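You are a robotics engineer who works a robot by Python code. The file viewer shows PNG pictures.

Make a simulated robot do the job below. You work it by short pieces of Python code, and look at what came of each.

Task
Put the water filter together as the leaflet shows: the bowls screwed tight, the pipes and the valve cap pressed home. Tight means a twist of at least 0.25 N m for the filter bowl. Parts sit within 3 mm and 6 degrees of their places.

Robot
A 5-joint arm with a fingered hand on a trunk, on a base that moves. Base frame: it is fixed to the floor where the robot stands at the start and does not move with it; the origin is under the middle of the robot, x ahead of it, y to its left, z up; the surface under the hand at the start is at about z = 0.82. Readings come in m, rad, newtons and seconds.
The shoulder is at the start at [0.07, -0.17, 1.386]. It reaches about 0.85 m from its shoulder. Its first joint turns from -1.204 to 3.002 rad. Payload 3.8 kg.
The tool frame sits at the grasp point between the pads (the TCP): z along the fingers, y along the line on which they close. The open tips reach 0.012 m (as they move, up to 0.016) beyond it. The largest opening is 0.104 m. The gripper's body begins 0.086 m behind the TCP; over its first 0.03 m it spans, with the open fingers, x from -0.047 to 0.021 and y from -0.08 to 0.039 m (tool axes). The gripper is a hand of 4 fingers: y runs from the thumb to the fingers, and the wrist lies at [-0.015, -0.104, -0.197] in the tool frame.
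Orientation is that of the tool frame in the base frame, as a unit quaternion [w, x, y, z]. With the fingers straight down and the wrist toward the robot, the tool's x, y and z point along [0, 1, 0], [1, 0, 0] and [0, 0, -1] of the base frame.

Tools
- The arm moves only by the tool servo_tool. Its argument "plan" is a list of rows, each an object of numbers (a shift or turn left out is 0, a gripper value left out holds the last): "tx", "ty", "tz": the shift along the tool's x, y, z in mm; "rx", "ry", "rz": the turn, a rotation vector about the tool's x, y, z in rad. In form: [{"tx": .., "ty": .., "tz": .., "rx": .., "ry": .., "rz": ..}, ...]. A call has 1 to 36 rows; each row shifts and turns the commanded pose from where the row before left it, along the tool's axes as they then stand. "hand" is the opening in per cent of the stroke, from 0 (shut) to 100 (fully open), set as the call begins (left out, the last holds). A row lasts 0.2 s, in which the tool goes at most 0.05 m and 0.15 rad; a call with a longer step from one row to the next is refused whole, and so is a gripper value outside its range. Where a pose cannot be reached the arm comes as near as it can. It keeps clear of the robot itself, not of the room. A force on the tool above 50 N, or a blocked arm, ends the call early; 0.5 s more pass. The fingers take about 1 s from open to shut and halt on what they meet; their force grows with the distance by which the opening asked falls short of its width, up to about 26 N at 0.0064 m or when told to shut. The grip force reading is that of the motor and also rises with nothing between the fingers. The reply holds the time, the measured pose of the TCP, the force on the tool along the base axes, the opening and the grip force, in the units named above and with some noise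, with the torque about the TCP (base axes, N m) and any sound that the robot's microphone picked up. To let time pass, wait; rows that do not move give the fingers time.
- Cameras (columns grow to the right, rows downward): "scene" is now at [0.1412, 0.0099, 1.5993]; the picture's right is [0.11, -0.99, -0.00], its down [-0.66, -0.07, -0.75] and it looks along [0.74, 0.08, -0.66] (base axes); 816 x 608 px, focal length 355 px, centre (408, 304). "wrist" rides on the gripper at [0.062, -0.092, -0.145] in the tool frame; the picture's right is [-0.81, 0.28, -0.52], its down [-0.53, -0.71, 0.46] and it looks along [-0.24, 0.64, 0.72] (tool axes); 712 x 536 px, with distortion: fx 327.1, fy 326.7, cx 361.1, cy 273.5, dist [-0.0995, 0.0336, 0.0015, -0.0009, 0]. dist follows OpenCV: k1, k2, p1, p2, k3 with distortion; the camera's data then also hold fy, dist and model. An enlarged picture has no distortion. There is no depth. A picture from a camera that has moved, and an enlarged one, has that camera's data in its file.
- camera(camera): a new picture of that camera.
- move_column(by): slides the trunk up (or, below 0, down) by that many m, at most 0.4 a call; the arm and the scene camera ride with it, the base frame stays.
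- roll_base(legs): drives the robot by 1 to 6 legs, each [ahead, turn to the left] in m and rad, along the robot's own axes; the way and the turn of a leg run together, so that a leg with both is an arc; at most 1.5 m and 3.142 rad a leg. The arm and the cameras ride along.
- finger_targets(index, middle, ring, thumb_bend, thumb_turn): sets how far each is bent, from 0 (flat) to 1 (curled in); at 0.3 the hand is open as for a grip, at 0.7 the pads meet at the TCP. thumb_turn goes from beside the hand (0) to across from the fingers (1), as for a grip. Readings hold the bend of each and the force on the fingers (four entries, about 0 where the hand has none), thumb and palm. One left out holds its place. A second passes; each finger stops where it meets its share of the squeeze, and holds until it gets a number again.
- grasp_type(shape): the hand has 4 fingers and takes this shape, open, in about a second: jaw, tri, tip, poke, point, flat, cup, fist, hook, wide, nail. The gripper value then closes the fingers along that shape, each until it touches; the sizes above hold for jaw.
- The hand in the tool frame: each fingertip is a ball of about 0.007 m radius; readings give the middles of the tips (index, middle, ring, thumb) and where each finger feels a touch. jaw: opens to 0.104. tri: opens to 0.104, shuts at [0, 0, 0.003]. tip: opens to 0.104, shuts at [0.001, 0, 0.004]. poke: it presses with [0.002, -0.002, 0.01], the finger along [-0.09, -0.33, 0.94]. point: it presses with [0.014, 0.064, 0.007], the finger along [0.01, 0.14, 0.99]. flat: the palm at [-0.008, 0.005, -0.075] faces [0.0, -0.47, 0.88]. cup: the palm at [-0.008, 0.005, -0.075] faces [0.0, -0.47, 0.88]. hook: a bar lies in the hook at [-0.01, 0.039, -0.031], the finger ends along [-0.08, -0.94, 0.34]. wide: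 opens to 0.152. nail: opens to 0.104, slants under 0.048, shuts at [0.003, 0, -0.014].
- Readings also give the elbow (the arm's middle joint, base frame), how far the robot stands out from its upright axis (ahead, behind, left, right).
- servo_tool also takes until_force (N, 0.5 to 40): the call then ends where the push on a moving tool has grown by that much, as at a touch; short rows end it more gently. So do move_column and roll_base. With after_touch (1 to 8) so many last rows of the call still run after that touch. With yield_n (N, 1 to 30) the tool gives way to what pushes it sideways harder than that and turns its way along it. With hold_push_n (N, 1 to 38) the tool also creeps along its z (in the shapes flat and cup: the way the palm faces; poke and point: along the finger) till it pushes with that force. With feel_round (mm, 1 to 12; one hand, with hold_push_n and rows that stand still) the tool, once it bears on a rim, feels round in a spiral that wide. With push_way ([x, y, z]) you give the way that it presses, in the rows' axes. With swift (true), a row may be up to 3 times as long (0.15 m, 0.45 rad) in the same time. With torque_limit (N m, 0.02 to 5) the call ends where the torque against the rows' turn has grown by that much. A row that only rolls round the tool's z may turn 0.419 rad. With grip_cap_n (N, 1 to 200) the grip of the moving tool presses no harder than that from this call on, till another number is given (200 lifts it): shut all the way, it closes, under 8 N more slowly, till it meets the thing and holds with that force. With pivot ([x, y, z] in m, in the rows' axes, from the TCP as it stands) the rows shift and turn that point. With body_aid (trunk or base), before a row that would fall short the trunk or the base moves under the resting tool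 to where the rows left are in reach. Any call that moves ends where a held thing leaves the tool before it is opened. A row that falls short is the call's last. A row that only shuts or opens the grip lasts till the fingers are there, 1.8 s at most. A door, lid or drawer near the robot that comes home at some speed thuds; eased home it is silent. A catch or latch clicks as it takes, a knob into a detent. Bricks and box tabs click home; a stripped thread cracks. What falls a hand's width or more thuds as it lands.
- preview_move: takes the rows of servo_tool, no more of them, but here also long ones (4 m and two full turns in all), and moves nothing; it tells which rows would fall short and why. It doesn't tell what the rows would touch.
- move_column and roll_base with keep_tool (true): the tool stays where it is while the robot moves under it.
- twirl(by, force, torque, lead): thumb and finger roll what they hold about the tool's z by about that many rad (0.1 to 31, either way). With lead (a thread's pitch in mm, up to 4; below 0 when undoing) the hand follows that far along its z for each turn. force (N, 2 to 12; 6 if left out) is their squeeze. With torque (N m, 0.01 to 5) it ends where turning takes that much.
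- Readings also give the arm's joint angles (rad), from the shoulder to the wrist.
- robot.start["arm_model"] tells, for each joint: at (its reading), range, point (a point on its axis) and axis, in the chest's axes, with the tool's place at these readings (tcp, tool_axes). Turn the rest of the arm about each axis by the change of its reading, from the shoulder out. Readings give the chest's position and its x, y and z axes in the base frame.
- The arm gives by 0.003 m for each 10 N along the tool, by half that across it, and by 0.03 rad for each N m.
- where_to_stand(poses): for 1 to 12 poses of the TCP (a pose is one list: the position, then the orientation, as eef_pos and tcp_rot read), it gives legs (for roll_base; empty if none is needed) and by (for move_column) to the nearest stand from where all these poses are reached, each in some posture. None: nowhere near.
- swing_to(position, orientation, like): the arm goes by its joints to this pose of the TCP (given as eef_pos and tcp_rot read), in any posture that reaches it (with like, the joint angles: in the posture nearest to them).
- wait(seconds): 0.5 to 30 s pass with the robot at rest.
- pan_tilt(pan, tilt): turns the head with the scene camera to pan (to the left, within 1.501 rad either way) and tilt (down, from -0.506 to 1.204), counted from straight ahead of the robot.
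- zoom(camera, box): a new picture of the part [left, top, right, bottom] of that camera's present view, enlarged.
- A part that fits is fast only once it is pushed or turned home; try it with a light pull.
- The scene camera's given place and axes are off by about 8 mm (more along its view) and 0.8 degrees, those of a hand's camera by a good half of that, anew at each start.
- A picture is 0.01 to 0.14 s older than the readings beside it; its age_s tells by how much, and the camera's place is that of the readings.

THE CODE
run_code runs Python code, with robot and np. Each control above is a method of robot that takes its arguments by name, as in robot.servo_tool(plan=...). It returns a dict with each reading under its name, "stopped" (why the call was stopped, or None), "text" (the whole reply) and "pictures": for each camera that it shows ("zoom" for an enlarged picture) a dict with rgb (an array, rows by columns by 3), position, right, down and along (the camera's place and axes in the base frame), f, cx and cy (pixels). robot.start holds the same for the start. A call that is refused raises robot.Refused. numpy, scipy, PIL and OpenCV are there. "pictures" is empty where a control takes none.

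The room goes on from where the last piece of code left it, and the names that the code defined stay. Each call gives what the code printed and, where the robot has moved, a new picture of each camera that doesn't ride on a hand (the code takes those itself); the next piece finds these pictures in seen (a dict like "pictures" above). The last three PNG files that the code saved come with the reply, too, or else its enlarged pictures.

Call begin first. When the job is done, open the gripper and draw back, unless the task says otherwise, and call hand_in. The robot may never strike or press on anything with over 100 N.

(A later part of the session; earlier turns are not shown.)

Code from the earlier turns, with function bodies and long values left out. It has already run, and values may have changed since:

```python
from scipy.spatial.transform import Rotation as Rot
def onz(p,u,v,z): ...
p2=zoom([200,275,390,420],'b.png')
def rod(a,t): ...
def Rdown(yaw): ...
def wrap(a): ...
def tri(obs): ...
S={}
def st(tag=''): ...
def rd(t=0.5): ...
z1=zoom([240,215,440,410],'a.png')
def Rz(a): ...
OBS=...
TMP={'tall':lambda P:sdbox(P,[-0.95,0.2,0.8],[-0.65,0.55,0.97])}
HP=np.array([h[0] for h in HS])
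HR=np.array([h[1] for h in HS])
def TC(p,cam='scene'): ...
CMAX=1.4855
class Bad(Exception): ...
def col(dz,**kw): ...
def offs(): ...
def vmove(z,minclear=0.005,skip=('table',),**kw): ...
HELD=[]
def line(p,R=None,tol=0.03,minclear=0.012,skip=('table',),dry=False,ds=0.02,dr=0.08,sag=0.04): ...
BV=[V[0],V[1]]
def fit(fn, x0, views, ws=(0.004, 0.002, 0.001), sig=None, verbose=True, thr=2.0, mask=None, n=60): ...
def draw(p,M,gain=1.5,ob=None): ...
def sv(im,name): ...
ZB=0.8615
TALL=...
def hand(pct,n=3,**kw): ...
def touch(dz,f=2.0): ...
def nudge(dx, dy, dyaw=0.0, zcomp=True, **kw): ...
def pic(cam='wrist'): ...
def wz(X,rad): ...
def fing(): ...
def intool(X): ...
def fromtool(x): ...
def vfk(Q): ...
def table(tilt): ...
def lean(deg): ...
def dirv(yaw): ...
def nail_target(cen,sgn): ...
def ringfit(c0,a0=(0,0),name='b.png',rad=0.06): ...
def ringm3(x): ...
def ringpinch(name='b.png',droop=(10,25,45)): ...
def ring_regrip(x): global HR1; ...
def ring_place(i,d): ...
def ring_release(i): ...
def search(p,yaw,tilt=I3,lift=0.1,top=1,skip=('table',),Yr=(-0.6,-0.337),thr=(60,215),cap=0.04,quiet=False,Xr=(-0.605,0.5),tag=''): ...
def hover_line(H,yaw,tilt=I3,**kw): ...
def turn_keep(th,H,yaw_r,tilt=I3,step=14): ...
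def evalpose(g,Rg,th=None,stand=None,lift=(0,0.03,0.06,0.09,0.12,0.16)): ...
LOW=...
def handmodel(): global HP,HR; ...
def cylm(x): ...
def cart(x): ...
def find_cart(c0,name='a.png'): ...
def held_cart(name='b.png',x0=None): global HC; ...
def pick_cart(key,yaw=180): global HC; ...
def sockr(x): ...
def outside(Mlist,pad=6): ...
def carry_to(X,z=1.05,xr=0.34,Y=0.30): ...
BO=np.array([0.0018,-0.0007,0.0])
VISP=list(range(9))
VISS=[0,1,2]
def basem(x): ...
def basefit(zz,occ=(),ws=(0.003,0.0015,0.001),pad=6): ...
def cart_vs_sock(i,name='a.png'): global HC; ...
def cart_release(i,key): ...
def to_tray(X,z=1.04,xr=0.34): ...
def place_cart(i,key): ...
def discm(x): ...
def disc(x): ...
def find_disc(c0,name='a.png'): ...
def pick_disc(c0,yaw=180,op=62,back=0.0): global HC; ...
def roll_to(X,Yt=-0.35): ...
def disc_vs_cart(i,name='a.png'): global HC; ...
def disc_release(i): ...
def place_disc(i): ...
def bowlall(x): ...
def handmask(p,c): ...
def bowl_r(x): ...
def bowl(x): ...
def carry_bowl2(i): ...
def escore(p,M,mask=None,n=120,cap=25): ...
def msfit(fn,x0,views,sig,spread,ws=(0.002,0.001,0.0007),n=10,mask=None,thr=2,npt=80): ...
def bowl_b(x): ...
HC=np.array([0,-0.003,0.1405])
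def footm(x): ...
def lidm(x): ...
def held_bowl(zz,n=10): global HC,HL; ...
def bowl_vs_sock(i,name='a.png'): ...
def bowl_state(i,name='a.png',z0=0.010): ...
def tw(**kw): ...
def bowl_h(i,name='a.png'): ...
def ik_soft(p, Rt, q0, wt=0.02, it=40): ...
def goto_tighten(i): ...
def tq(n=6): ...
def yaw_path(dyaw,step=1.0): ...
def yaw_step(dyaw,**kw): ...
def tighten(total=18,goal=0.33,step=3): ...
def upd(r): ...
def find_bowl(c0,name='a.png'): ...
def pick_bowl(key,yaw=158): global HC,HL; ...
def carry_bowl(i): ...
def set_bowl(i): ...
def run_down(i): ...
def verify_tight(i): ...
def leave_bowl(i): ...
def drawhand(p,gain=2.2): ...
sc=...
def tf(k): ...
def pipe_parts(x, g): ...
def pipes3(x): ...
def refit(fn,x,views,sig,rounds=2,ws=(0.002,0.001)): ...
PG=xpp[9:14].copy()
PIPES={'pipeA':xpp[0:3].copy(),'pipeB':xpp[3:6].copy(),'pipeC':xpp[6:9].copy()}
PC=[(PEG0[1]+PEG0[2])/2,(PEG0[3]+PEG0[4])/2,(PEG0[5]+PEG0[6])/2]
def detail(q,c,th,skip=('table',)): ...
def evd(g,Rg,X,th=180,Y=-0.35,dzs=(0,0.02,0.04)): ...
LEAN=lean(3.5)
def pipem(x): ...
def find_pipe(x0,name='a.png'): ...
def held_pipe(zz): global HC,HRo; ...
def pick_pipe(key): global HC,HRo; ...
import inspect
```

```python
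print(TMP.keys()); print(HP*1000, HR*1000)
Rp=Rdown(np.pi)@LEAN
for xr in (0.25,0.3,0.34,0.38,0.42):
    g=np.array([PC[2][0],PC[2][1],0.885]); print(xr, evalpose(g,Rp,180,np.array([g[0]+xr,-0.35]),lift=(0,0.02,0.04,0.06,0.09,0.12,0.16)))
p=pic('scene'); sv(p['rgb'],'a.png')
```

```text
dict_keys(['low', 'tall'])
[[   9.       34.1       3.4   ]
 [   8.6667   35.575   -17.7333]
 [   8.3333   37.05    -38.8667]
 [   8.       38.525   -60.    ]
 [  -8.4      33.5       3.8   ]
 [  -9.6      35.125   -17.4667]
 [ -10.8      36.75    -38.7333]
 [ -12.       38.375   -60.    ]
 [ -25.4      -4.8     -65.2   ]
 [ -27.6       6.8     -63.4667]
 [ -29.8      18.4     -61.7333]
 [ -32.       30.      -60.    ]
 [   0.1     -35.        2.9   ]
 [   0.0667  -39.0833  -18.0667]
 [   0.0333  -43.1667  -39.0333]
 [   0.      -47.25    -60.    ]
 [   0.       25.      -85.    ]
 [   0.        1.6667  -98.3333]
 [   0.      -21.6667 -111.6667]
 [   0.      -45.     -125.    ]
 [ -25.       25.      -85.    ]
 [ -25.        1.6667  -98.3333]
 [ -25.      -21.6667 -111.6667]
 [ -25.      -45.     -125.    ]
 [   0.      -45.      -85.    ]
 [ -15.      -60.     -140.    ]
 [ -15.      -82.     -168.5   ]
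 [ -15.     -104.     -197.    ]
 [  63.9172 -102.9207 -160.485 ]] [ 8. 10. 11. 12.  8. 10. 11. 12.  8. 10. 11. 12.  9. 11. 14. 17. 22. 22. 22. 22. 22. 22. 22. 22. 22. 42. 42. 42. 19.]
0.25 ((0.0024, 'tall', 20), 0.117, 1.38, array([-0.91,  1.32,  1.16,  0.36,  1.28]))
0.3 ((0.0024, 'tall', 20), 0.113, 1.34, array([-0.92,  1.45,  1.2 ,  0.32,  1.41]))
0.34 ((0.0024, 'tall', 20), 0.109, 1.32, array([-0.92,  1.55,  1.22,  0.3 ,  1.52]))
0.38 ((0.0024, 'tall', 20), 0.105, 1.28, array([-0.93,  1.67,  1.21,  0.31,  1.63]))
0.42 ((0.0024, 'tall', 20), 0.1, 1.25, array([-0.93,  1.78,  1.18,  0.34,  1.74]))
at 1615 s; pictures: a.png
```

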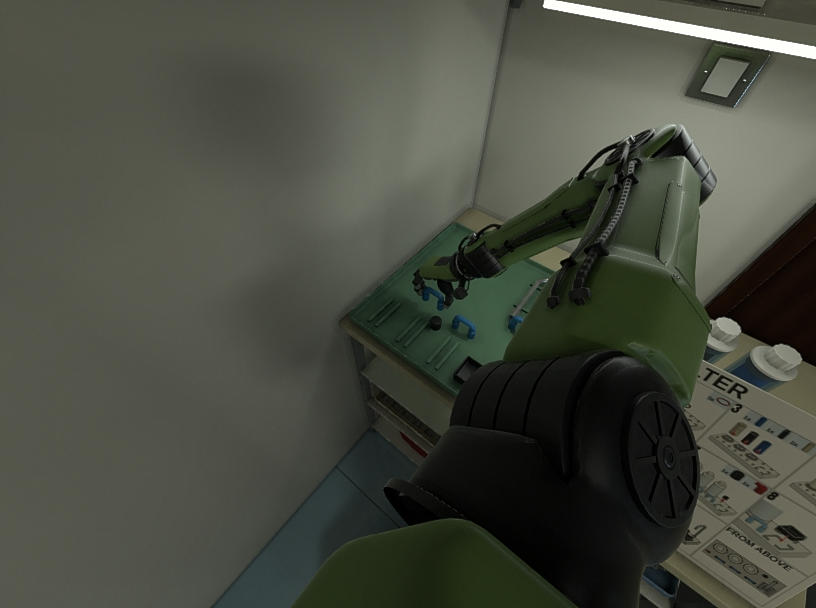

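```python
Rp=Rdown(np.pi)@LEAN
vmove(1.03); print(line((S['c'][0]-0.36,0.275,1.06),Rp)); st()
roll_to(PC[2][0]+0.34); rd(); st()
print(line((PC[2][0],0.278,1.04),Rp,dry=True))
```

```text
(0.1011, 'shelf', 31)
 p [-747.6  277.4 1059.5] yaw -179.9 tilt 3.7 F [-0.7, -0.5, -0.6] T [-0.01, 0.04, 0.03] open 0.0538 gf 7.9 | chest [-0.387 -0.352  1.478] th -179.8 q [-0.93  1.61  1.23  0.29  1.57] 
 p [-159.9  280.3 1058.7] yaw 179.8 tilt 3.7 F [-0.04, -0.05, -0.39] T [-0.01, -0.03, -0.02] open 0.0537 gf 7.9 | chest [ 0.2   -0.351  1.478] th -179.9 q [-0.92  1.6   1.23  0.29  1.56] 
((0.0461, 'cab', 37), np.float64(1.4781), np.float64(1.4847367893505081), array([-0.9212,  1.5092,  1.2296,  0.2919,  1.4735]))
at 1625 s; pictures: scene
```

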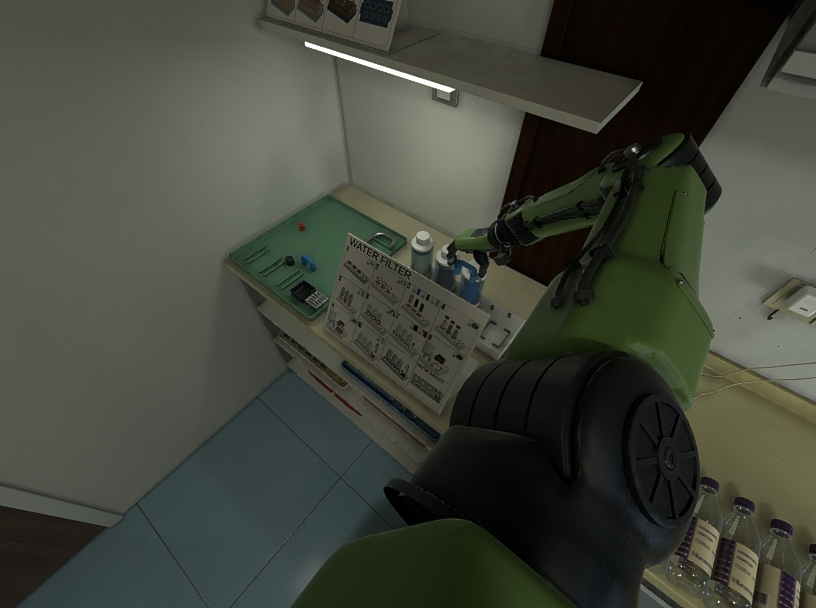

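```python
a=robot.zoom(camera='scene',box=[318,270,418,375])['pictures']['zoom']; sv(np.clip(a['rgb']*1.5,0,255).astype(np.uint8),'a.png')
a=robot.zoom(camera='scene',box=[372,305,482,420])['pictures']['zoom']; sv(np.clip(a['rgb']*1.5,0,255).astype(np.uint8),'b.png')
w=pic('wrist'); sv(np.clip(w['rgb']*1.5,0,255).astype(np.uint8),'c.png')
```

```text
at 1625 s; pictures: a.png, b.png, c.png
```

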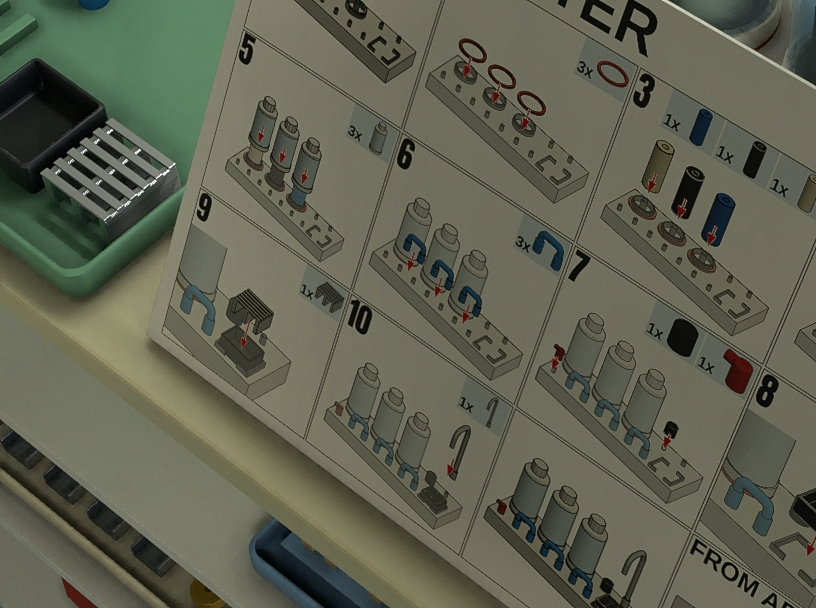

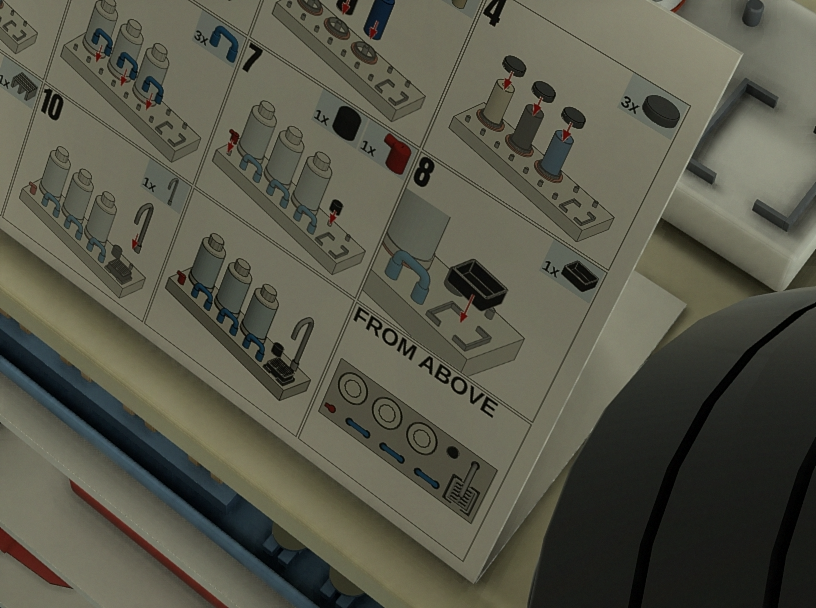

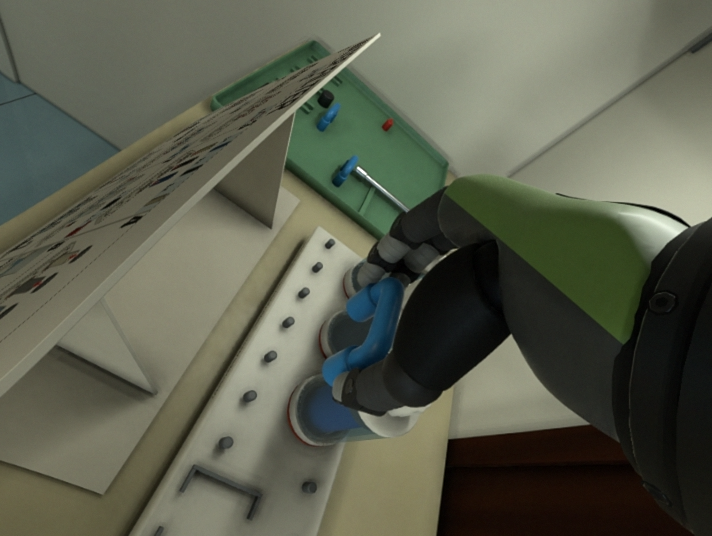

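```python
VISS[:]=[]; VISP[:]=[2,3,4,5,6]
line((PC[2][0]+0.001,0.278,1.04),Rp); st()
vmove(0.975,minclear=0.003,until_force=3); st()
vmove(0.925,minclear=0.003,until_force=3); rd(); st()
zz=wz([PC[2][0]-0.01,0.28,0.885],0.07); x=held_pipe(zz)
bo=basefit(zz,pipem(x)); sv(draw(zz,pipem(x)+basem(bo),1.6),'a.png')
w=pic('wrist'); sv(np.clip(w['rgb']*1.5,0,255).astype(np.uint8),'c.png')
```

```text
p [-125.   277.1 1039.8] yaw -179.8 tilt 3.3 F [-1.0, -0.4, 0.2] T [-0.02, -0.01, -0.01] open 0.0537 gf 8.3 | chest [ 0.2   -0.35   1.485] th -179.9 q [-0.92  1.51  1.22  0.3   1.47] 
 p [-123.   277.9  975.6] yaw -179.8 tilt 3.3 F [0.5, 0.4, -0.1] T [0.0, 0.04, 0.0] open 0.0537 gf 7.7 | chest [ 0.199 -0.351  1.419] th -179.9 q [-0.92  1.5   1.22  0.3   1.47] 
 p [-122.6  278.5  925.3] yaw -179.8 tilt 3.3 F [-0.21, -0.07, 0.42] T [-0.04, -0.01, 0.04] open 0.0541 gf 8.1 | chest [ 0.2  -0.35  1.37] th -179.9 q [-0.92  1.51  1.22  0.3   1.47] 
fit [-122.34  278.96  900.91    1.23   36.12   -2.35] n 67 med 0.03 mm inl 0.99
HC [ 0.9068 -0.1643 24.377 ] yaw/roll/pitch [ 0.0706  2.0694 -0.1346]
fit [ 3.09 -0.77 -0.05] n 131 med 0.31 mm inl 0.71
at 1636 s; pictures: scene, a.png, c.png
```

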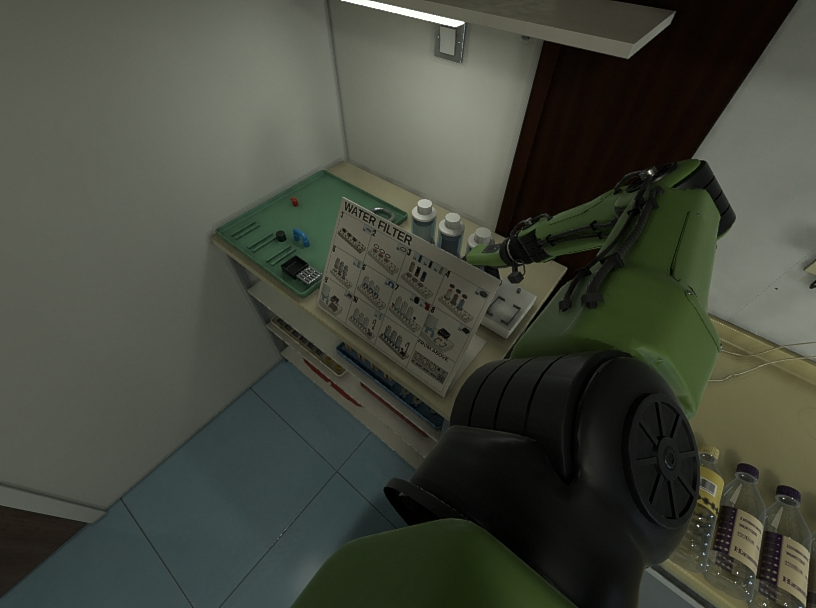

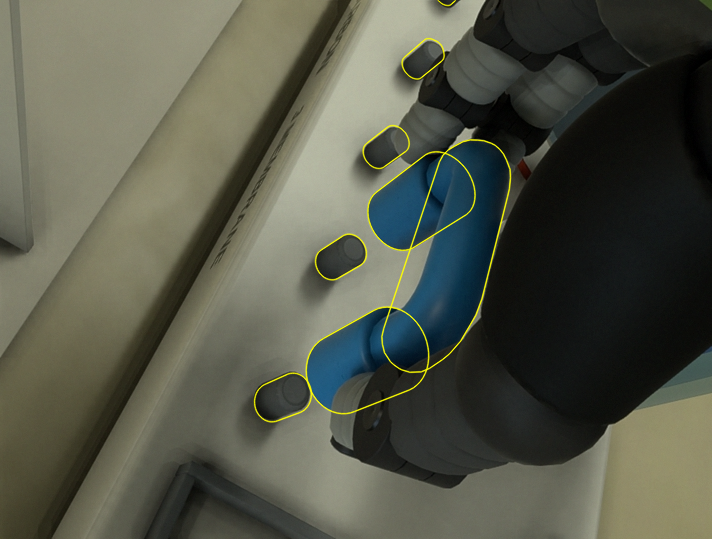

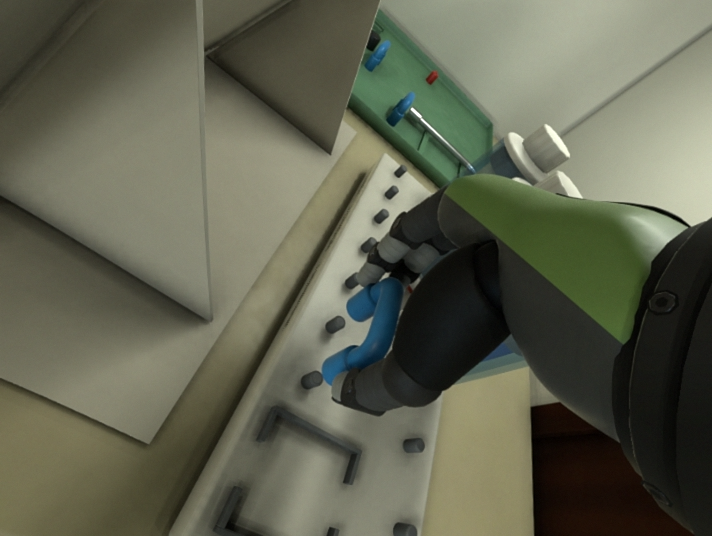

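```python
def pipe_err(k,name='a.png',pegs=None):
    rd(); VISP[:]=pegs or [2*k+1,2*k+2]
    zz=wz([PC[k][0],0.281,0.88],0.05); x=held_pipe(zz)
    bo=basefit(zz,pipem(x),pad=3); sv(draw(zz,pipem(x)+basem(bo),1.8),name)
    e=PC[k][:2]+bo[:2]-x[:2]; ey=np.radians(-0.53)-x[3]; print('err mm',e*1000,'yaw',np.degrees(ey),'underside above peg top mm',(x[2]-ZB-0.0147)*1000)
    return e,ey
nudge(-0.0014,0.0017,np.radians(-0.5)); vmove(0.906,minclear=0.0,until_force=2.5); st()
e,ey=pipe_err(2)
```

```text
p [-124.5  280.3  906.6] yaw 179.8 tilt 3.2 F [-0.2, -0.7, -0.4] T [-0.01, -0.01, -0.01] open 0.0535 gf 8.5 | chest [ 0.199 -0.349  1.351] th -179.9 q [-0.92  1.51  1.22  0.3   1.48] 
fit [-124.02  279.49  882.39   -4.83   -4.23   -1.83] n 72 med 0.08 mm inl 0.99
HC [ 2.162  -0.4262 24.3261] yaw/roll/pitch [-0.2765 -0.2423 -0.105 ]
fit [ 2.15 -0.11 -0.01] n 41 med 0.14 mm inl 0.98
err mm [-0.6455  1.8863] yaw -0.25352893805571414 underside above peg top mm 6.191154861812367
at 1639 s; pictures: scene, a.png
```

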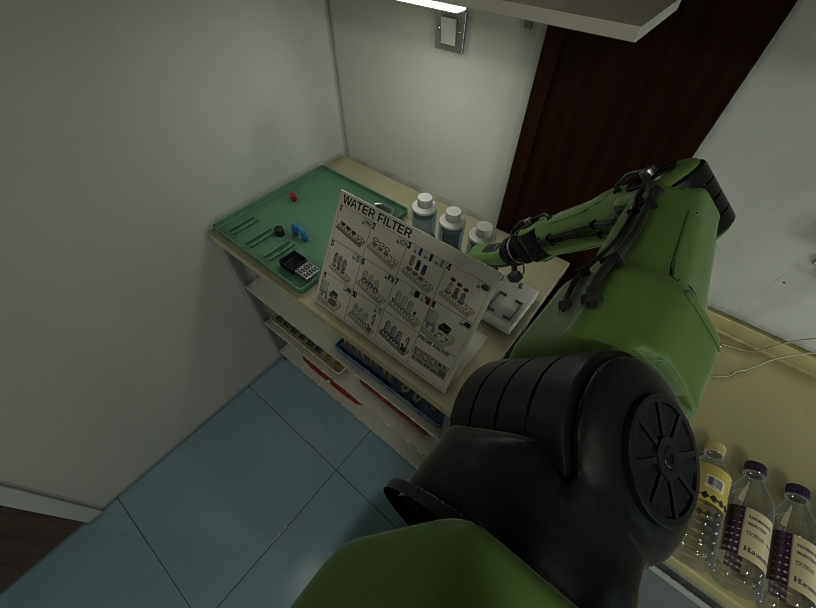

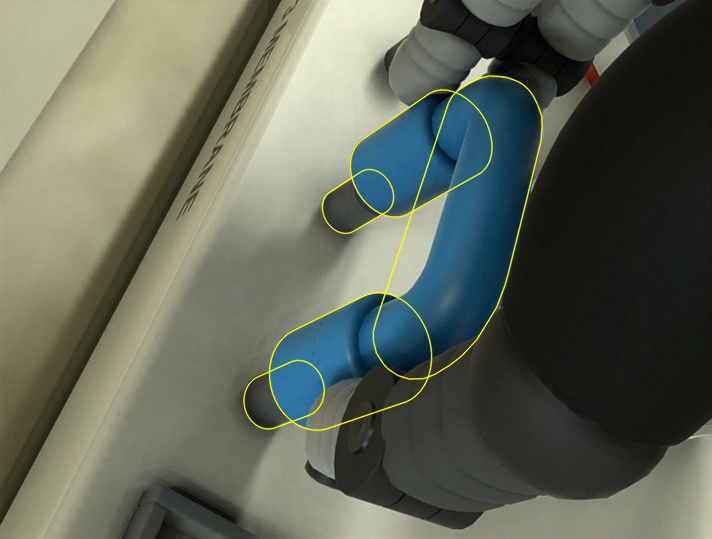

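```python
nudge(-0.0006,0.0013); rd(); st()
r=touch(S['p'][2]-0.8835,4); print(r['stopped']); st(); rd(); st(); fing()
zz=wz([PC[2][0],0.281,0.88],0.05); sv(np.clip(zz['rgb']*1.8,0,255).astype(np.uint8),'a.png')
```

```text
p [-125.1  281.4  906.1] yaw 179.8 tilt 3.2 F [-0.2, -0.12, -0.03] T [0.02, -0.02, 0.0] open 0.0535 gf 8.1 | chest [ 0.199 -0.35   1.349] th -179.9 q [-0.92  1.51  1.21  0.31  1.48] 
None
 p [-124.2  280.7  884.7] yaw 179.8 tilt 3.4 F [-0.6, 1.9, 1.0] T [-0.03, 0.0, -0.02] open 0.0535 gf 7.4 | chest [ 0.2   -0.35   1.326] th -179.9 q [-0.92  1.51  1.22  0.3   1.48] 
 p [-124.2  280.7  884.6] yaw 179.8 tilt 3.4 F [-0.28, 0.98, 1.91] T [-0.01, 0.01, 0.01] open 0.0535 gf 8.1 | chest [ 0.2   -0.35   1.326] th -179.9 q [-0.92  1.51  1.22  0.3   1.48] 
  touch [[0.0062, 0.0312, 0.0037], [-0.005, 0.0313, 0.0033], None, [0.0004, -0.0295, 0.0027]] ff [4.5, 4.0, 0.0, 0.1, 7.5, 0.1] tips [[9.0, 34.1, 3.4], [-9.2, 33.7, 3.9], [-24.6, -3.9, -64.6], [0.4, -34.8, 3.0]]
at 1643 s; pictures: scene, a.png
```

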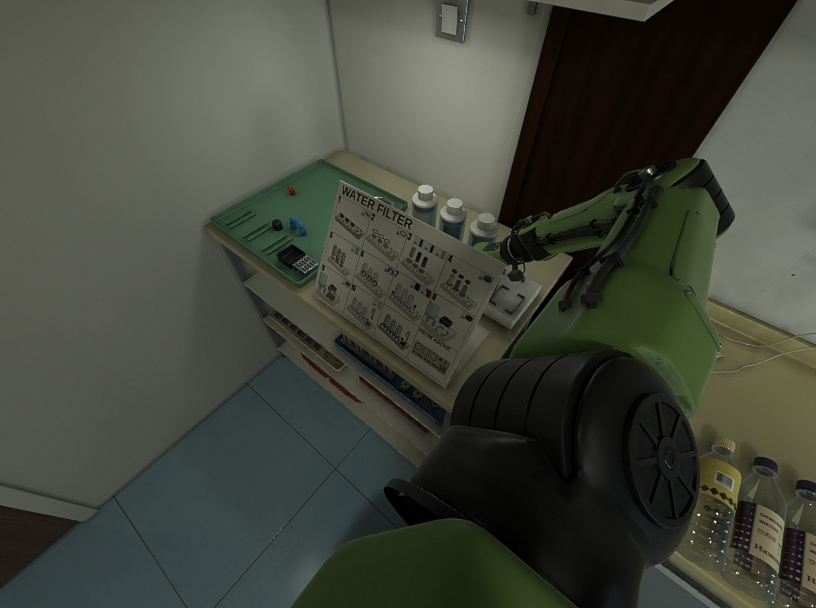

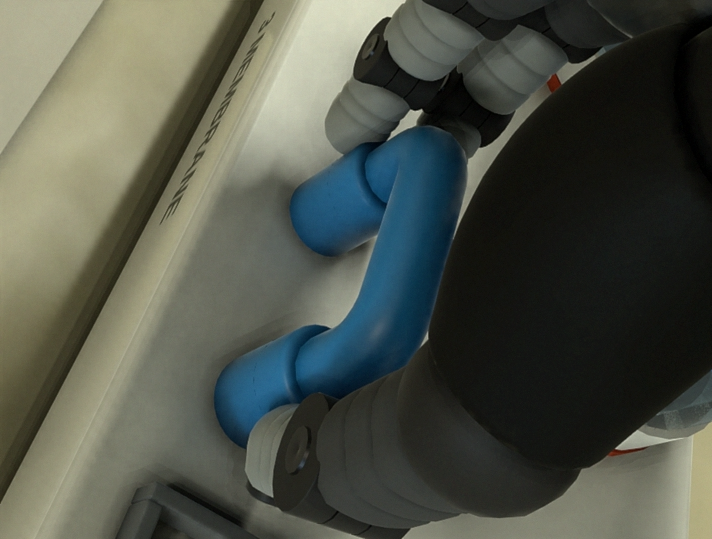

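```python
def pipe_free(k,name='a.png'):
    rd(); zz=wz([PC[k][0],0.281,0.88],0.05)
    x=fit(pipem,[PC[k][0]+0.002,PC[k][1]-0.0005,ZB,-0.009,0,0],[zz],sig=[.002,.002,.004,.02,.03,.03],ws=(0.004,0.002,0.001),mask=handmask); sv(draw(zz,pipem(x),1.8),name)
    print('above base mm %.1f'%((x[2]-ZB)*1000),'angles',np.degrees(x[3:])); return x
x=pipe_free(2)
hand(0,5,grip_cap_n=20); rd(); st()
for k in range(4):
    r=touch(0.002,10); rd(); st()
    if S['r']['force'][2]>9 if 'force' in S['r'] else False: break
print([k for k in S['r'].keys()])
x=pipe_free(2,'b.png')
```

```text
fit [-124.49  280.17  859.71  -11.77   -2.08   -0.89] n 71 med 0.06 mm inl 0.99
above base mm -1.8 angles [-0.6742 -0.1192 -0.0511]
 p [-124.   280.8  884.4] yaw 179.8 tilt 3.4 F [-0.68, 0.99, 1.09] T [-0.01, -0.01, 0.0] open 0.0493 gf 20.0 | chest [ 0.2   -0.35   1.326] th -179.9 q [-0.92  1.51  1.22  0.3   1.48] 
   >> heard : snap
 p [-125.6  281.5  884.2] yaw 179.7 tilt 3.4 F [-1.75, -0.07, 6.47] T [0.03, 0.01, 0.01] open 0.0493 gf 20.5 | chest [ 0.202 -0.352  1.325] th -179.9 q [-0.92  1.51  1.21  0.3   1.48] 
 p [-126.1  281.5  883.7] yaw 179.7 tilt 3.6 F [-2.52, -0.59, 11.0] T [0.0, 0.05, 0.0] open 0.0493 gf 19.9 | chest [ 0.201 -0.353  1.322] th -179.9 q [-0.92  1.51  1.21  0.3   1.48] 
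 p [-126.2  280.3  882.5] yaw 179.8 tilt 3.6 F [-2.57, -0.36, 16.66] T [0.03, 0.04, 0.05] open 0.0494 gf 20.0 | chest [ 0.202 -0.353  1.32 ] th -179.9 q [-0.92  1.52  1.21  0.31  1.48] 
 p [-126.4  280.9  881.7] yaw 179.8 tilt 3.7 F [-4.09, -1.09, 21.63] T [0.01, 0.08, 0.01] open 0.0495 gf 20.0 | chest [ 0.203 -0.355  1.318] th -179.9 q [-0.92  1.52  1.21  0.31  1.49] 
['stopped', 'text', 'time_s', 'eef_pos', 'tcp_rot', 'ft_force', 'mean force', 'torque', 'opening', 'gripper_force', 'shape', 'bend', 'finger forces', 'fingertips', 'touch', 'joint angles', 'elbow', 'trunk travel left (down, up)', 'robot x, y, heading', 'stands out', 'chest position', 'chest axes', 'head pan, tilt', 'pictures']
fit [-125.28  280.04  860.02   -9.22    3.     -3.58] n 68 med 0.06 mm inl 0.93
above base mm -1.5 angles [-0.528   0.1718 -0.205 ]
at 1651 s; pictures: scene, a.png, b.png
```

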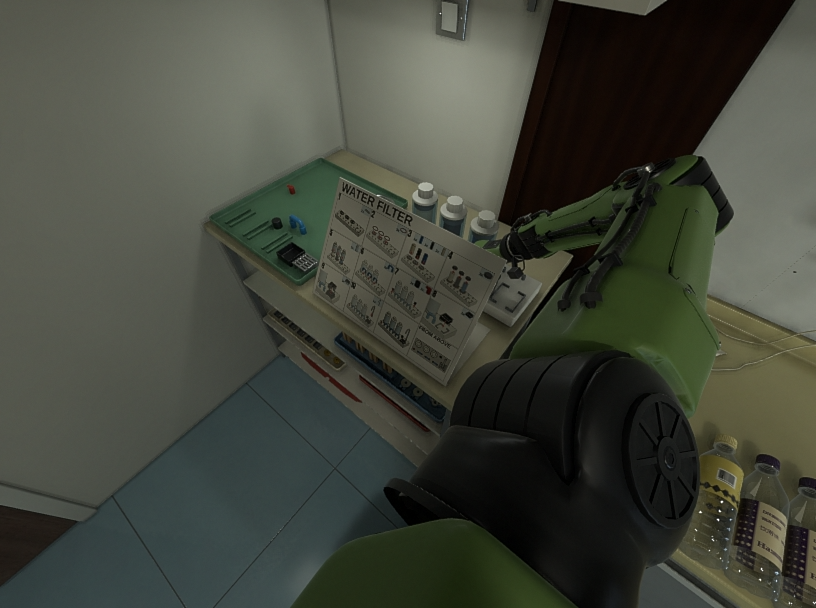

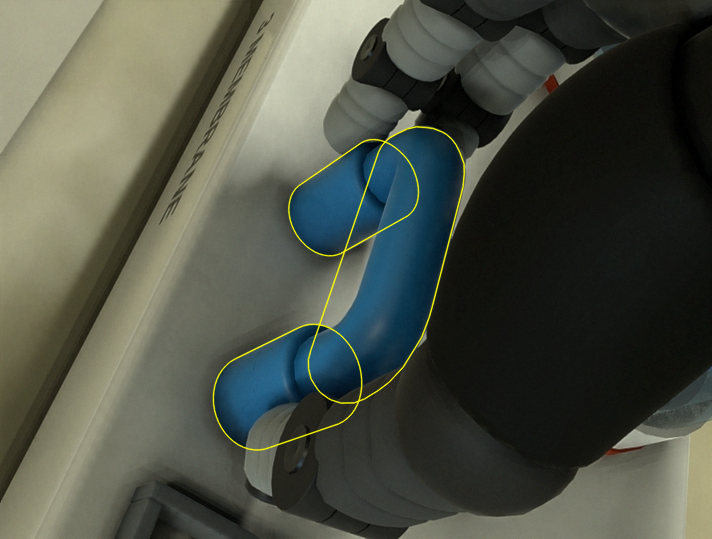

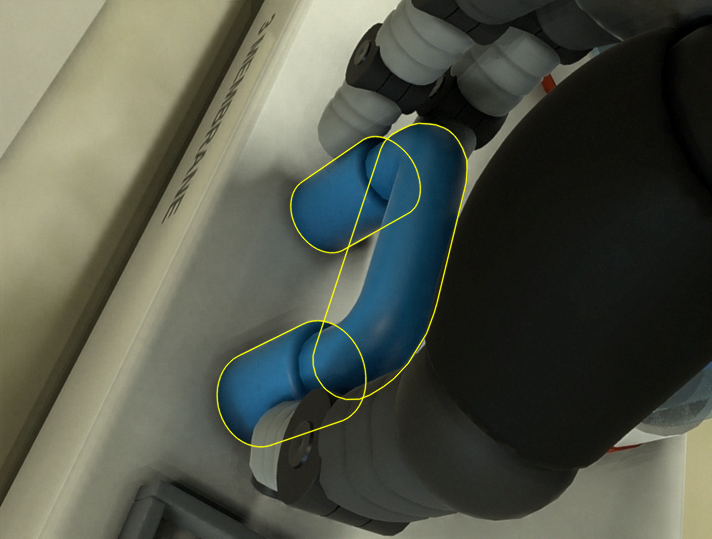

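```python
def Fz(): return S['r']['mean force'][2] if S['r'].get('mean force') is not None else S['r']['ft_force'][2]
col(0.007); rd(); st()
for k in range(4):
    col(0.001); rd(); st()
    if Fz()<-2.5: break
x=pipe_free(2,'b.png')
col(Fz()*0.0004); rd(); st()
hand(66,6); st(); fing(); HELD[:]=[]
vmove(0.95,minclear=0.0,until_force=3); st()
x=pipe_free(2,'a.png')
```

```text
p [-125.   280.7  883.8] yaw 179.8 tilt 3.4 F [-0.37, 0.83, 3.05] T [0.05, -0.04, 0.03] open 0.0492 gf 20.0 | chest [ 0.201 -0.351  1.326] th -179.9 q [-0.92  1.51  1.21  0.31  1.48] 
 p [-125.3  281.9  883.9] yaw 179.8 tilt 3.5 F [1.03, 0.97, 1.07] T [-0.01, 0.07, 0.0] open 0.0493 gf 20.4 | chest [ 0.2   -0.351  1.326] th -179.9 q [-0.92  1.51  1.22  0.3   1.48] 
 p [-125.3  281.9  884. ] yaw 179.8 tilt 3.4 F [0.34, 1.1, 1.14] T [-0.01, 0.07, 0.02] open 0.0493 gf 19.9 | chest [ 0.2   -0.351  1.326] th -179.9 q [-0.92  1.51  1.22  0.3   1.48] 
 p [-125.4  282.   884.2] yaw 179.8 tilt 3.3 F [-0.48, 1.47, -0.63] T [0.0, 0.04, 0.04] open 0.0493 gf 20.0 | chest [ 0.2   -0.351  1.326] th -179.9 q [-0.92  1.52  1.21  0.31  1.48] 
 p [-124.3  281.5  886.1] yaw 179.7 tilt 3.2 F [-0.51, 1.28, -5.77] T [-0.02, 0.08, 0.0] open 0.0492 gf 19.8 | chest [ 0.2   -0.349  1.329] th -179.9 q [-0.92  1.51  1.22  0.3   1.48] 
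fit [-124.73  280.76  861.03   -8.13   -2.87   -1.69] n 70 med 0.04 mm inl 1.00
above base mm -0.5 angles [-0.4657 -0.1643 -0.0968]
 p [-124.3  281.5  885.6] yaw 179.7 tilt 3.3 F [0.05, 1.15, -1.05] T [0.01, 0.05, 0.0] open 0.0494 gf 20.0 | chest [ 0.2   -0.35   1.327] th -179.9 q [-0.92  1.51  1.22  0.3   1.48] 
 p [-124.4  281.7  883.8] yaw 179.7 tilt 3.3 F [0.07, 0.12, -0.06] T [0.04, 0.01, -0.01] open 0.0718 gf 0.1 | chest [ 0.2   -0.35   1.327] th -179.9 q [-0.92  1.51  1.22  0.3   1.48] 
  touch None ff [0.0, 0.0, 0.0, 0.1, 0.0, 0.1] tips [[8.7, 41.0, 3.5], [-9.7, 41.8, 4.2], [-24.7, -7.0, -55.2], [-1.0, -42.9, 2.8]]
 p [-124.   281.4  950.2] yaw 179.7 tilt 3.3 F [-0.1, 0.3, -0.3] T [0.03, 0.03, 0.0] open 0.0718 gf 0.0 | chest [ 0.2   -0.35   1.394] th -179.9 q [-0.92  1.51  1.22  0.3   1.48] 
fit [-124.97  279.47  860.43   -9.01   -0.86   -3.05] n 116 med 0.06 mm inl 0.96
above base mm -1.1 angles [-0.516  -0.0494 -0.1748]
at 1666 s; pictures: scene, b.png, a.png
```

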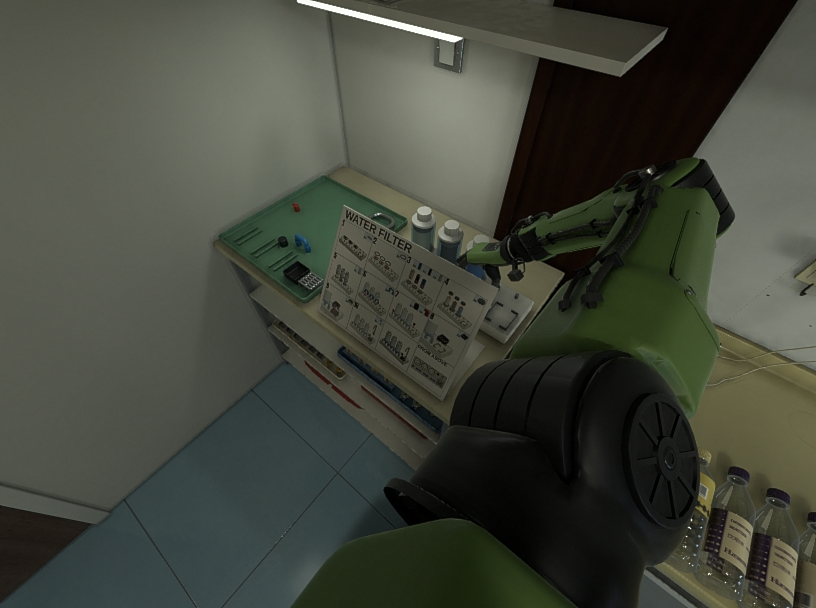

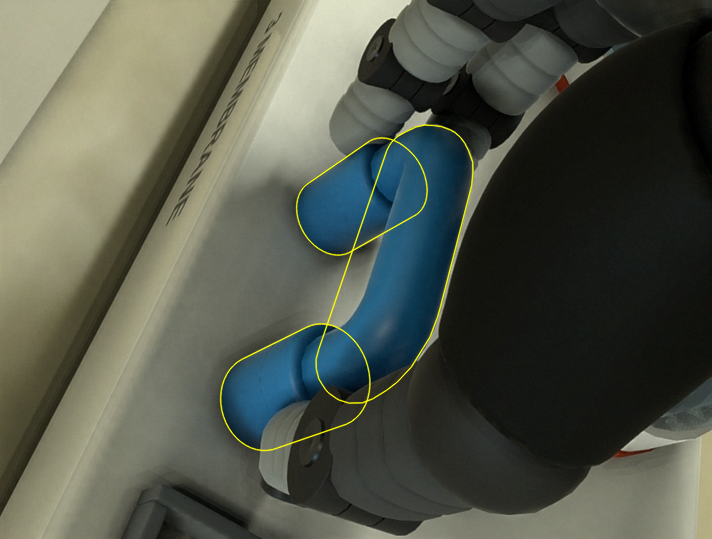

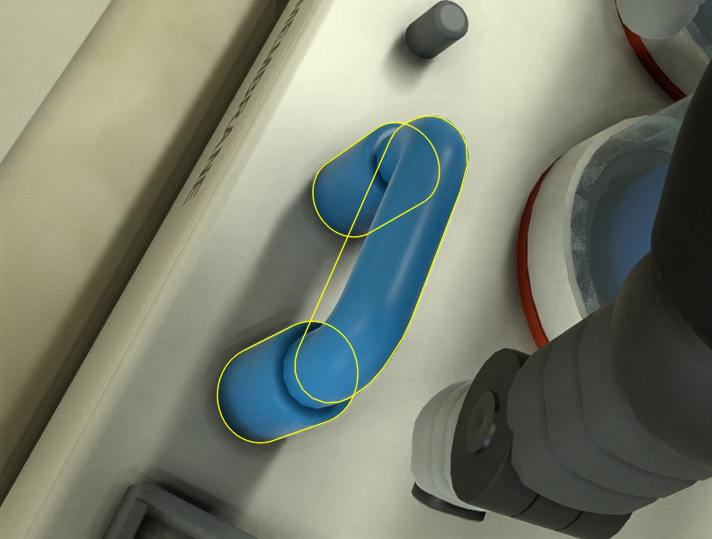

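```python
print(LOW,TALL)
vmove(1.04,minclear=0.0); print(line((S['c'][0]-0.36,0.275,1.06),Rp)); roll_to(-0.674+0.30); rd(); st()
pick_pipe('pipeB')
```

```text
{'drip': ([-0.623, 0.051, 0.8], [-0.563, 0.113, 0.851]), 'grate': ([-0.559, 0.055, 0.8], [-0.503, 0.109, 0.85]), 'pipeB': ([-0.704, 0.167, 0.8], [-0.64, 0.185, 0.869]), 'pipeC': ([-0.599, 0.253, 0.8], [-0.535, 0.271, 0.869]), 'cap': ([-0.748, 0.128, 0.8], [-0.722, 0.154, 0.85]), 'tap': ([-0.613, 0.27, 0.8], [-0.51, 0.46, 0.852]), 'red': ([-0.85, 0.275, 0.8], [-0.826, 0.295, 0.85])} {'s2': ((np.float64(-0.169), np.float64(0.3571)), 0.034, 0.99), 'k2': ((np.float64(-0.169), np.float64(0.3571)), 0.02, 1.015), 's1': ((np.float64(-0.2586), np.float64(0.358)), 0.034, 0.99), 'k1': ((np.float64(-0.2586), np.float64(0.358)), 0.02, 1.015), 's0': ((np.float64(-0.3487), np.float64(0.3584)), 0.034, 0.99), 'k0': ((np.float64(-0.3487), np.float64(0.3584)), 0.02, 1.015)}
(0.0465, 'cab', 37)
 p [-732.5  280.8 1059.9] yaw 179.2 tilt 3.7 F [-0.13, 0.17, 0.2] T [0.0, 0.03, -0.02] open 0.0718 gf 0.1 | chest [-0.38  -0.348  1.482] th 179.5 q [-0.92  1.59  1.25  0.27  1.56] 
fit [-675.53  169.17  826.49  -16.57   -0.     -0.  ] n 117 med 0.07 mm inl 0.98
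 p [-678.9  170.2  849.1] yaw 179.2 tilt 3.2 F [-0.5, -0.2, 0.3] T [0.0, -0.02, 0.03] open 0.0731 gf 0.1 | chest [-0.381 -0.349  1.345] th 179.5 q [-0.91  1.34  1.61 -0.09  1.31] 
  touch None ff [0.0, 0.0, 0.1, 0.0, 0.0, 0.1] tips [[8.7, 42.8, 3.2], [-9.7, 41.8, 4.2], [-24.7, -7.0, -55.2], [0.6, -43.0, 3.0]]
 p [-678.6  170.1  849.1] yaw 179.2 tilt 3.2 F [-0.44, -0.43, -0.22] T [0.0, -0.05, 0.03] open 0.0533 gf 8.0 | chest [-0.38  -0.349  1.345] th 179.5 q [-0.91  1.34  1.61 -0.09  1.31] 
  touch [[0.0059, 0.0276, 0.0038], [-0.0045, 0.0277, 0.0044], None, [-0.0015, -0.0328, 0.0028]] ff [4.4, 3.5, 0.1, 0.0, 7.9, 0.0] tips [[9.9, 31.9, 3.9], [-9.1, 31.0, 3.6], [-25.0, -5.1, -65.2], [0.2, -38.3, 2.6]]
 p [-677.7  169.9  885.1] yaw 179.2 tilt 3.3 F [0.45, 0.09, -0.32] T [0.02, 0.0, -0.01] open 0.0533 gf 7.9 | chest [-0.381 -0.348  1.38 ] th 179.5 q [-0.92  1.35  1.61 -0.09  1.31] 
fit [-674.06  169.21  862.44   -1.14    9.94   -3.47] n 69 med 0.08 mm inl 0.96
HC [ 1.9155 -3.5688 22.5969] yaw/roll/pitch [-0.0656  0.5698 -0.1987]
at 1690 s; pictures: scene, a.png, b.png
```

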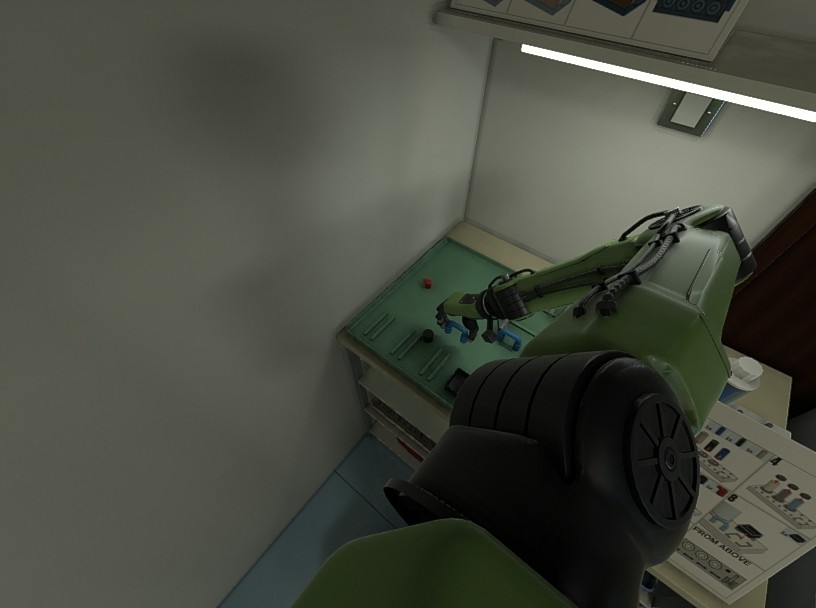

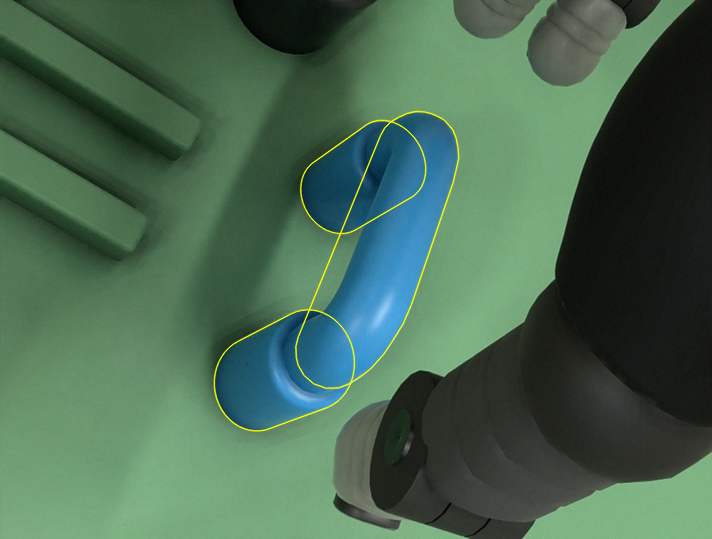

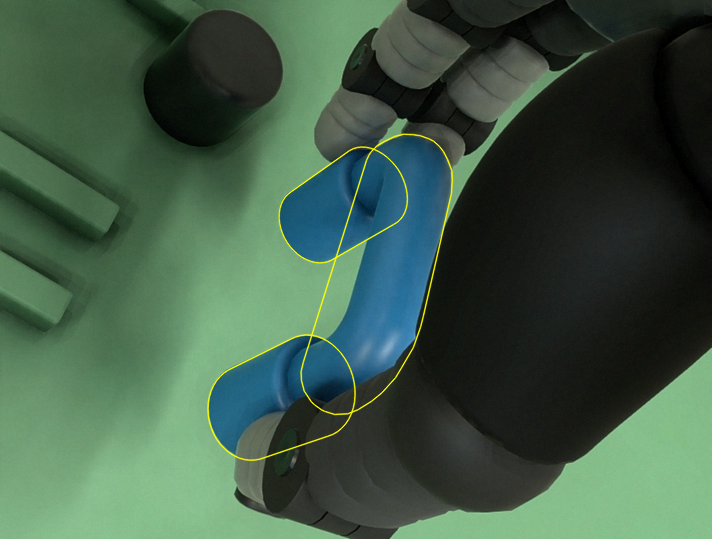

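```python
LOW['pA']=([PC[2][0]-0.0315+0.002,0.272,0.8],[PC[2][0]+0.0315+0.002,0.290,0.908])
def to_pegs(k):
    vmove(min(1.03,S['p'][2]+CMAX-S['c'][2])); print(line((S['c'][0]-0.36,0.275,1.06),Rp)); roll_to(PC[k][0]+0.35); rd(); st()
    off=(Rp@HC)[:2]; g=PC[k][:2]+[0.002,-0.002]-off
    line((*g,1.04),Rp); vmove(0.975,minclear=0.002,until_force=3); st(); vmove(0.925,minclear=0.002,until_force=3); st()
    return pipe_err(k)
e,ey=to_pegs(1)
```

```text
(0.098, 'shelf', 31)
   >> heard : thud
   >> stopped in leg 1 : the held thing left the tool; the commanded pose is now the measured one
 p [-698.   276.2 1055.6] yaw -179.6 tilt 3.5 F [1.2, 1.0, -0.3] T [-0.06, 0.08, 0.0] open 0.005 gf 0.1 | chest [-0.343 -0.348  1.478] th 179.6 q [-0.92  1.61  1.25  0.28  1.56] STOP:stopped in leg 1: the held thing left the tool; the commanded pose is now the measured one
Traceback (most recent call last):
  File "code142", line 7, in <module>
    e,ey=to_pegs(1)
         ~~~~~~~^^^
  File "code142", line 3, in to_pegs
    vmove(min(1.03,S['p'][2]+CMAX-S['c'][2])); print(line((S['c'][0]-0.36,0.275,1.06),Rp)); roll_to(PC[k][0]+0.35); rd(); st()
                                                                                            ~~~~~~~^^^^^^^^^^^^^^^
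  File "code91", line 8, in roll_to
    drive([[(X-S['c'][0])/np.cos(S['th']),0]],minclear=0.018)
    ~~~~~^^^^^^^^^^^^^^^^^^^^^^^^^^^^^^^^^^^^^^^^^^^^^^^^^^^^
  File "code22", line 71, in drive
    if r['stopped']: st(); raise Bad('drive stopped')
                           ^^^^^^^^^^^^^^^^^^^^^^^^^^
Bad: drive stopped
at 1696 s; pictures: scene
```

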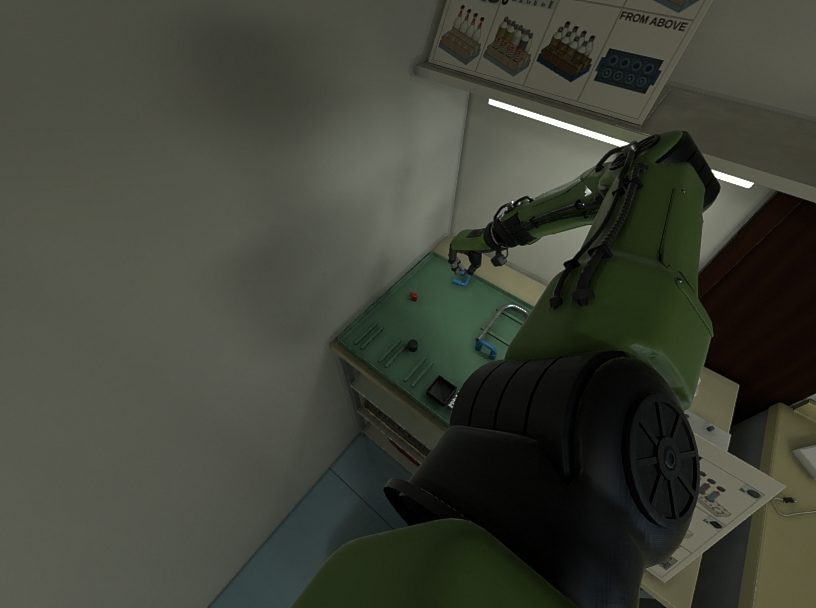

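```python
HELD[:]=[]; rd(); st()
sc=pic('scene'); print(onz(sc,(461,281),0.835))
a=robot.zoom(camera='scene',box=[330,235,550,415])['pictures']['zoom']; sv(np.clip(a['rgb']*1.5,0,255).astype(np.uint8),'a.png')
a2=robot.zoom(camera='scene',box=[425,250,495,310])['pictures']['zoom']; sv(np.clip(a2['rgb']*1.5,0,255).astype(np.uint8),'b.png')
w=pic('wrist'); sv(np.clip(w['rgb']*1.5,0,255).astype(np.uint8),'c.png')
```

```text
p [-689.3  276.  1058.6] yaw -179.7 tilt 3.7 F [-0.02, -0.06, -0.03] T [-0.04, 0.03, -0.01] open 0.0001 gf 7.8 | chest [-0.333 -0.348  1.478] th 179.5 q [-0.92  1.61  1.25  0.28  1.56] 
Traceback (most recent call last):
  File "code143", line 2, in <module>
    sc=pic('scene'); print(onz(sc,(461,281),0.835))
                           ~~~^^^^^^^^^^^^^^^^^^^^
TypeError: onz() missing 1 required positional argument: 'z'
at 1697 s; pictures: scene
```

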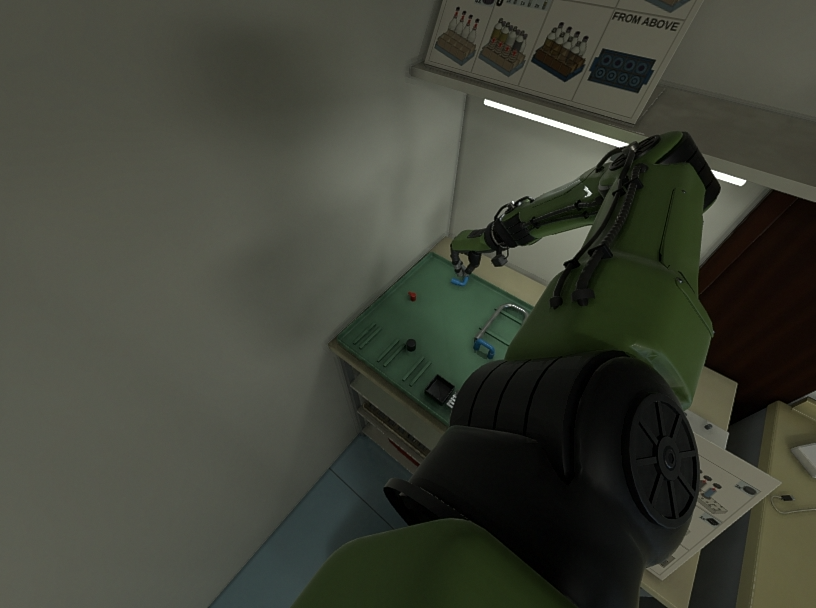

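```python
print(onz(sc,460,281,0.835))
a=robot.zoom(camera='scene',box=[330,235,550,415])['pictures']['zoom']; sv(np.clip(a['rgb']*1.5,0,255).astype(np.uint8),'a.png')
a2=robot.zoom(camera='scene',box=[425,250,495,310])['pictures']['zoom']; sv(np.clip(a2['rgb']*1.5,0,255).astype(np.uint8),'b.png')
w=pic('wrist'); sv(np.clip(w['rgb']*1.5,0,255).astype(np.uint8),'c.png')
```

```text
[-0.7641  0.4327  0.835 ]
at 1697 s; pictures: a.png, b.png, c.png
```

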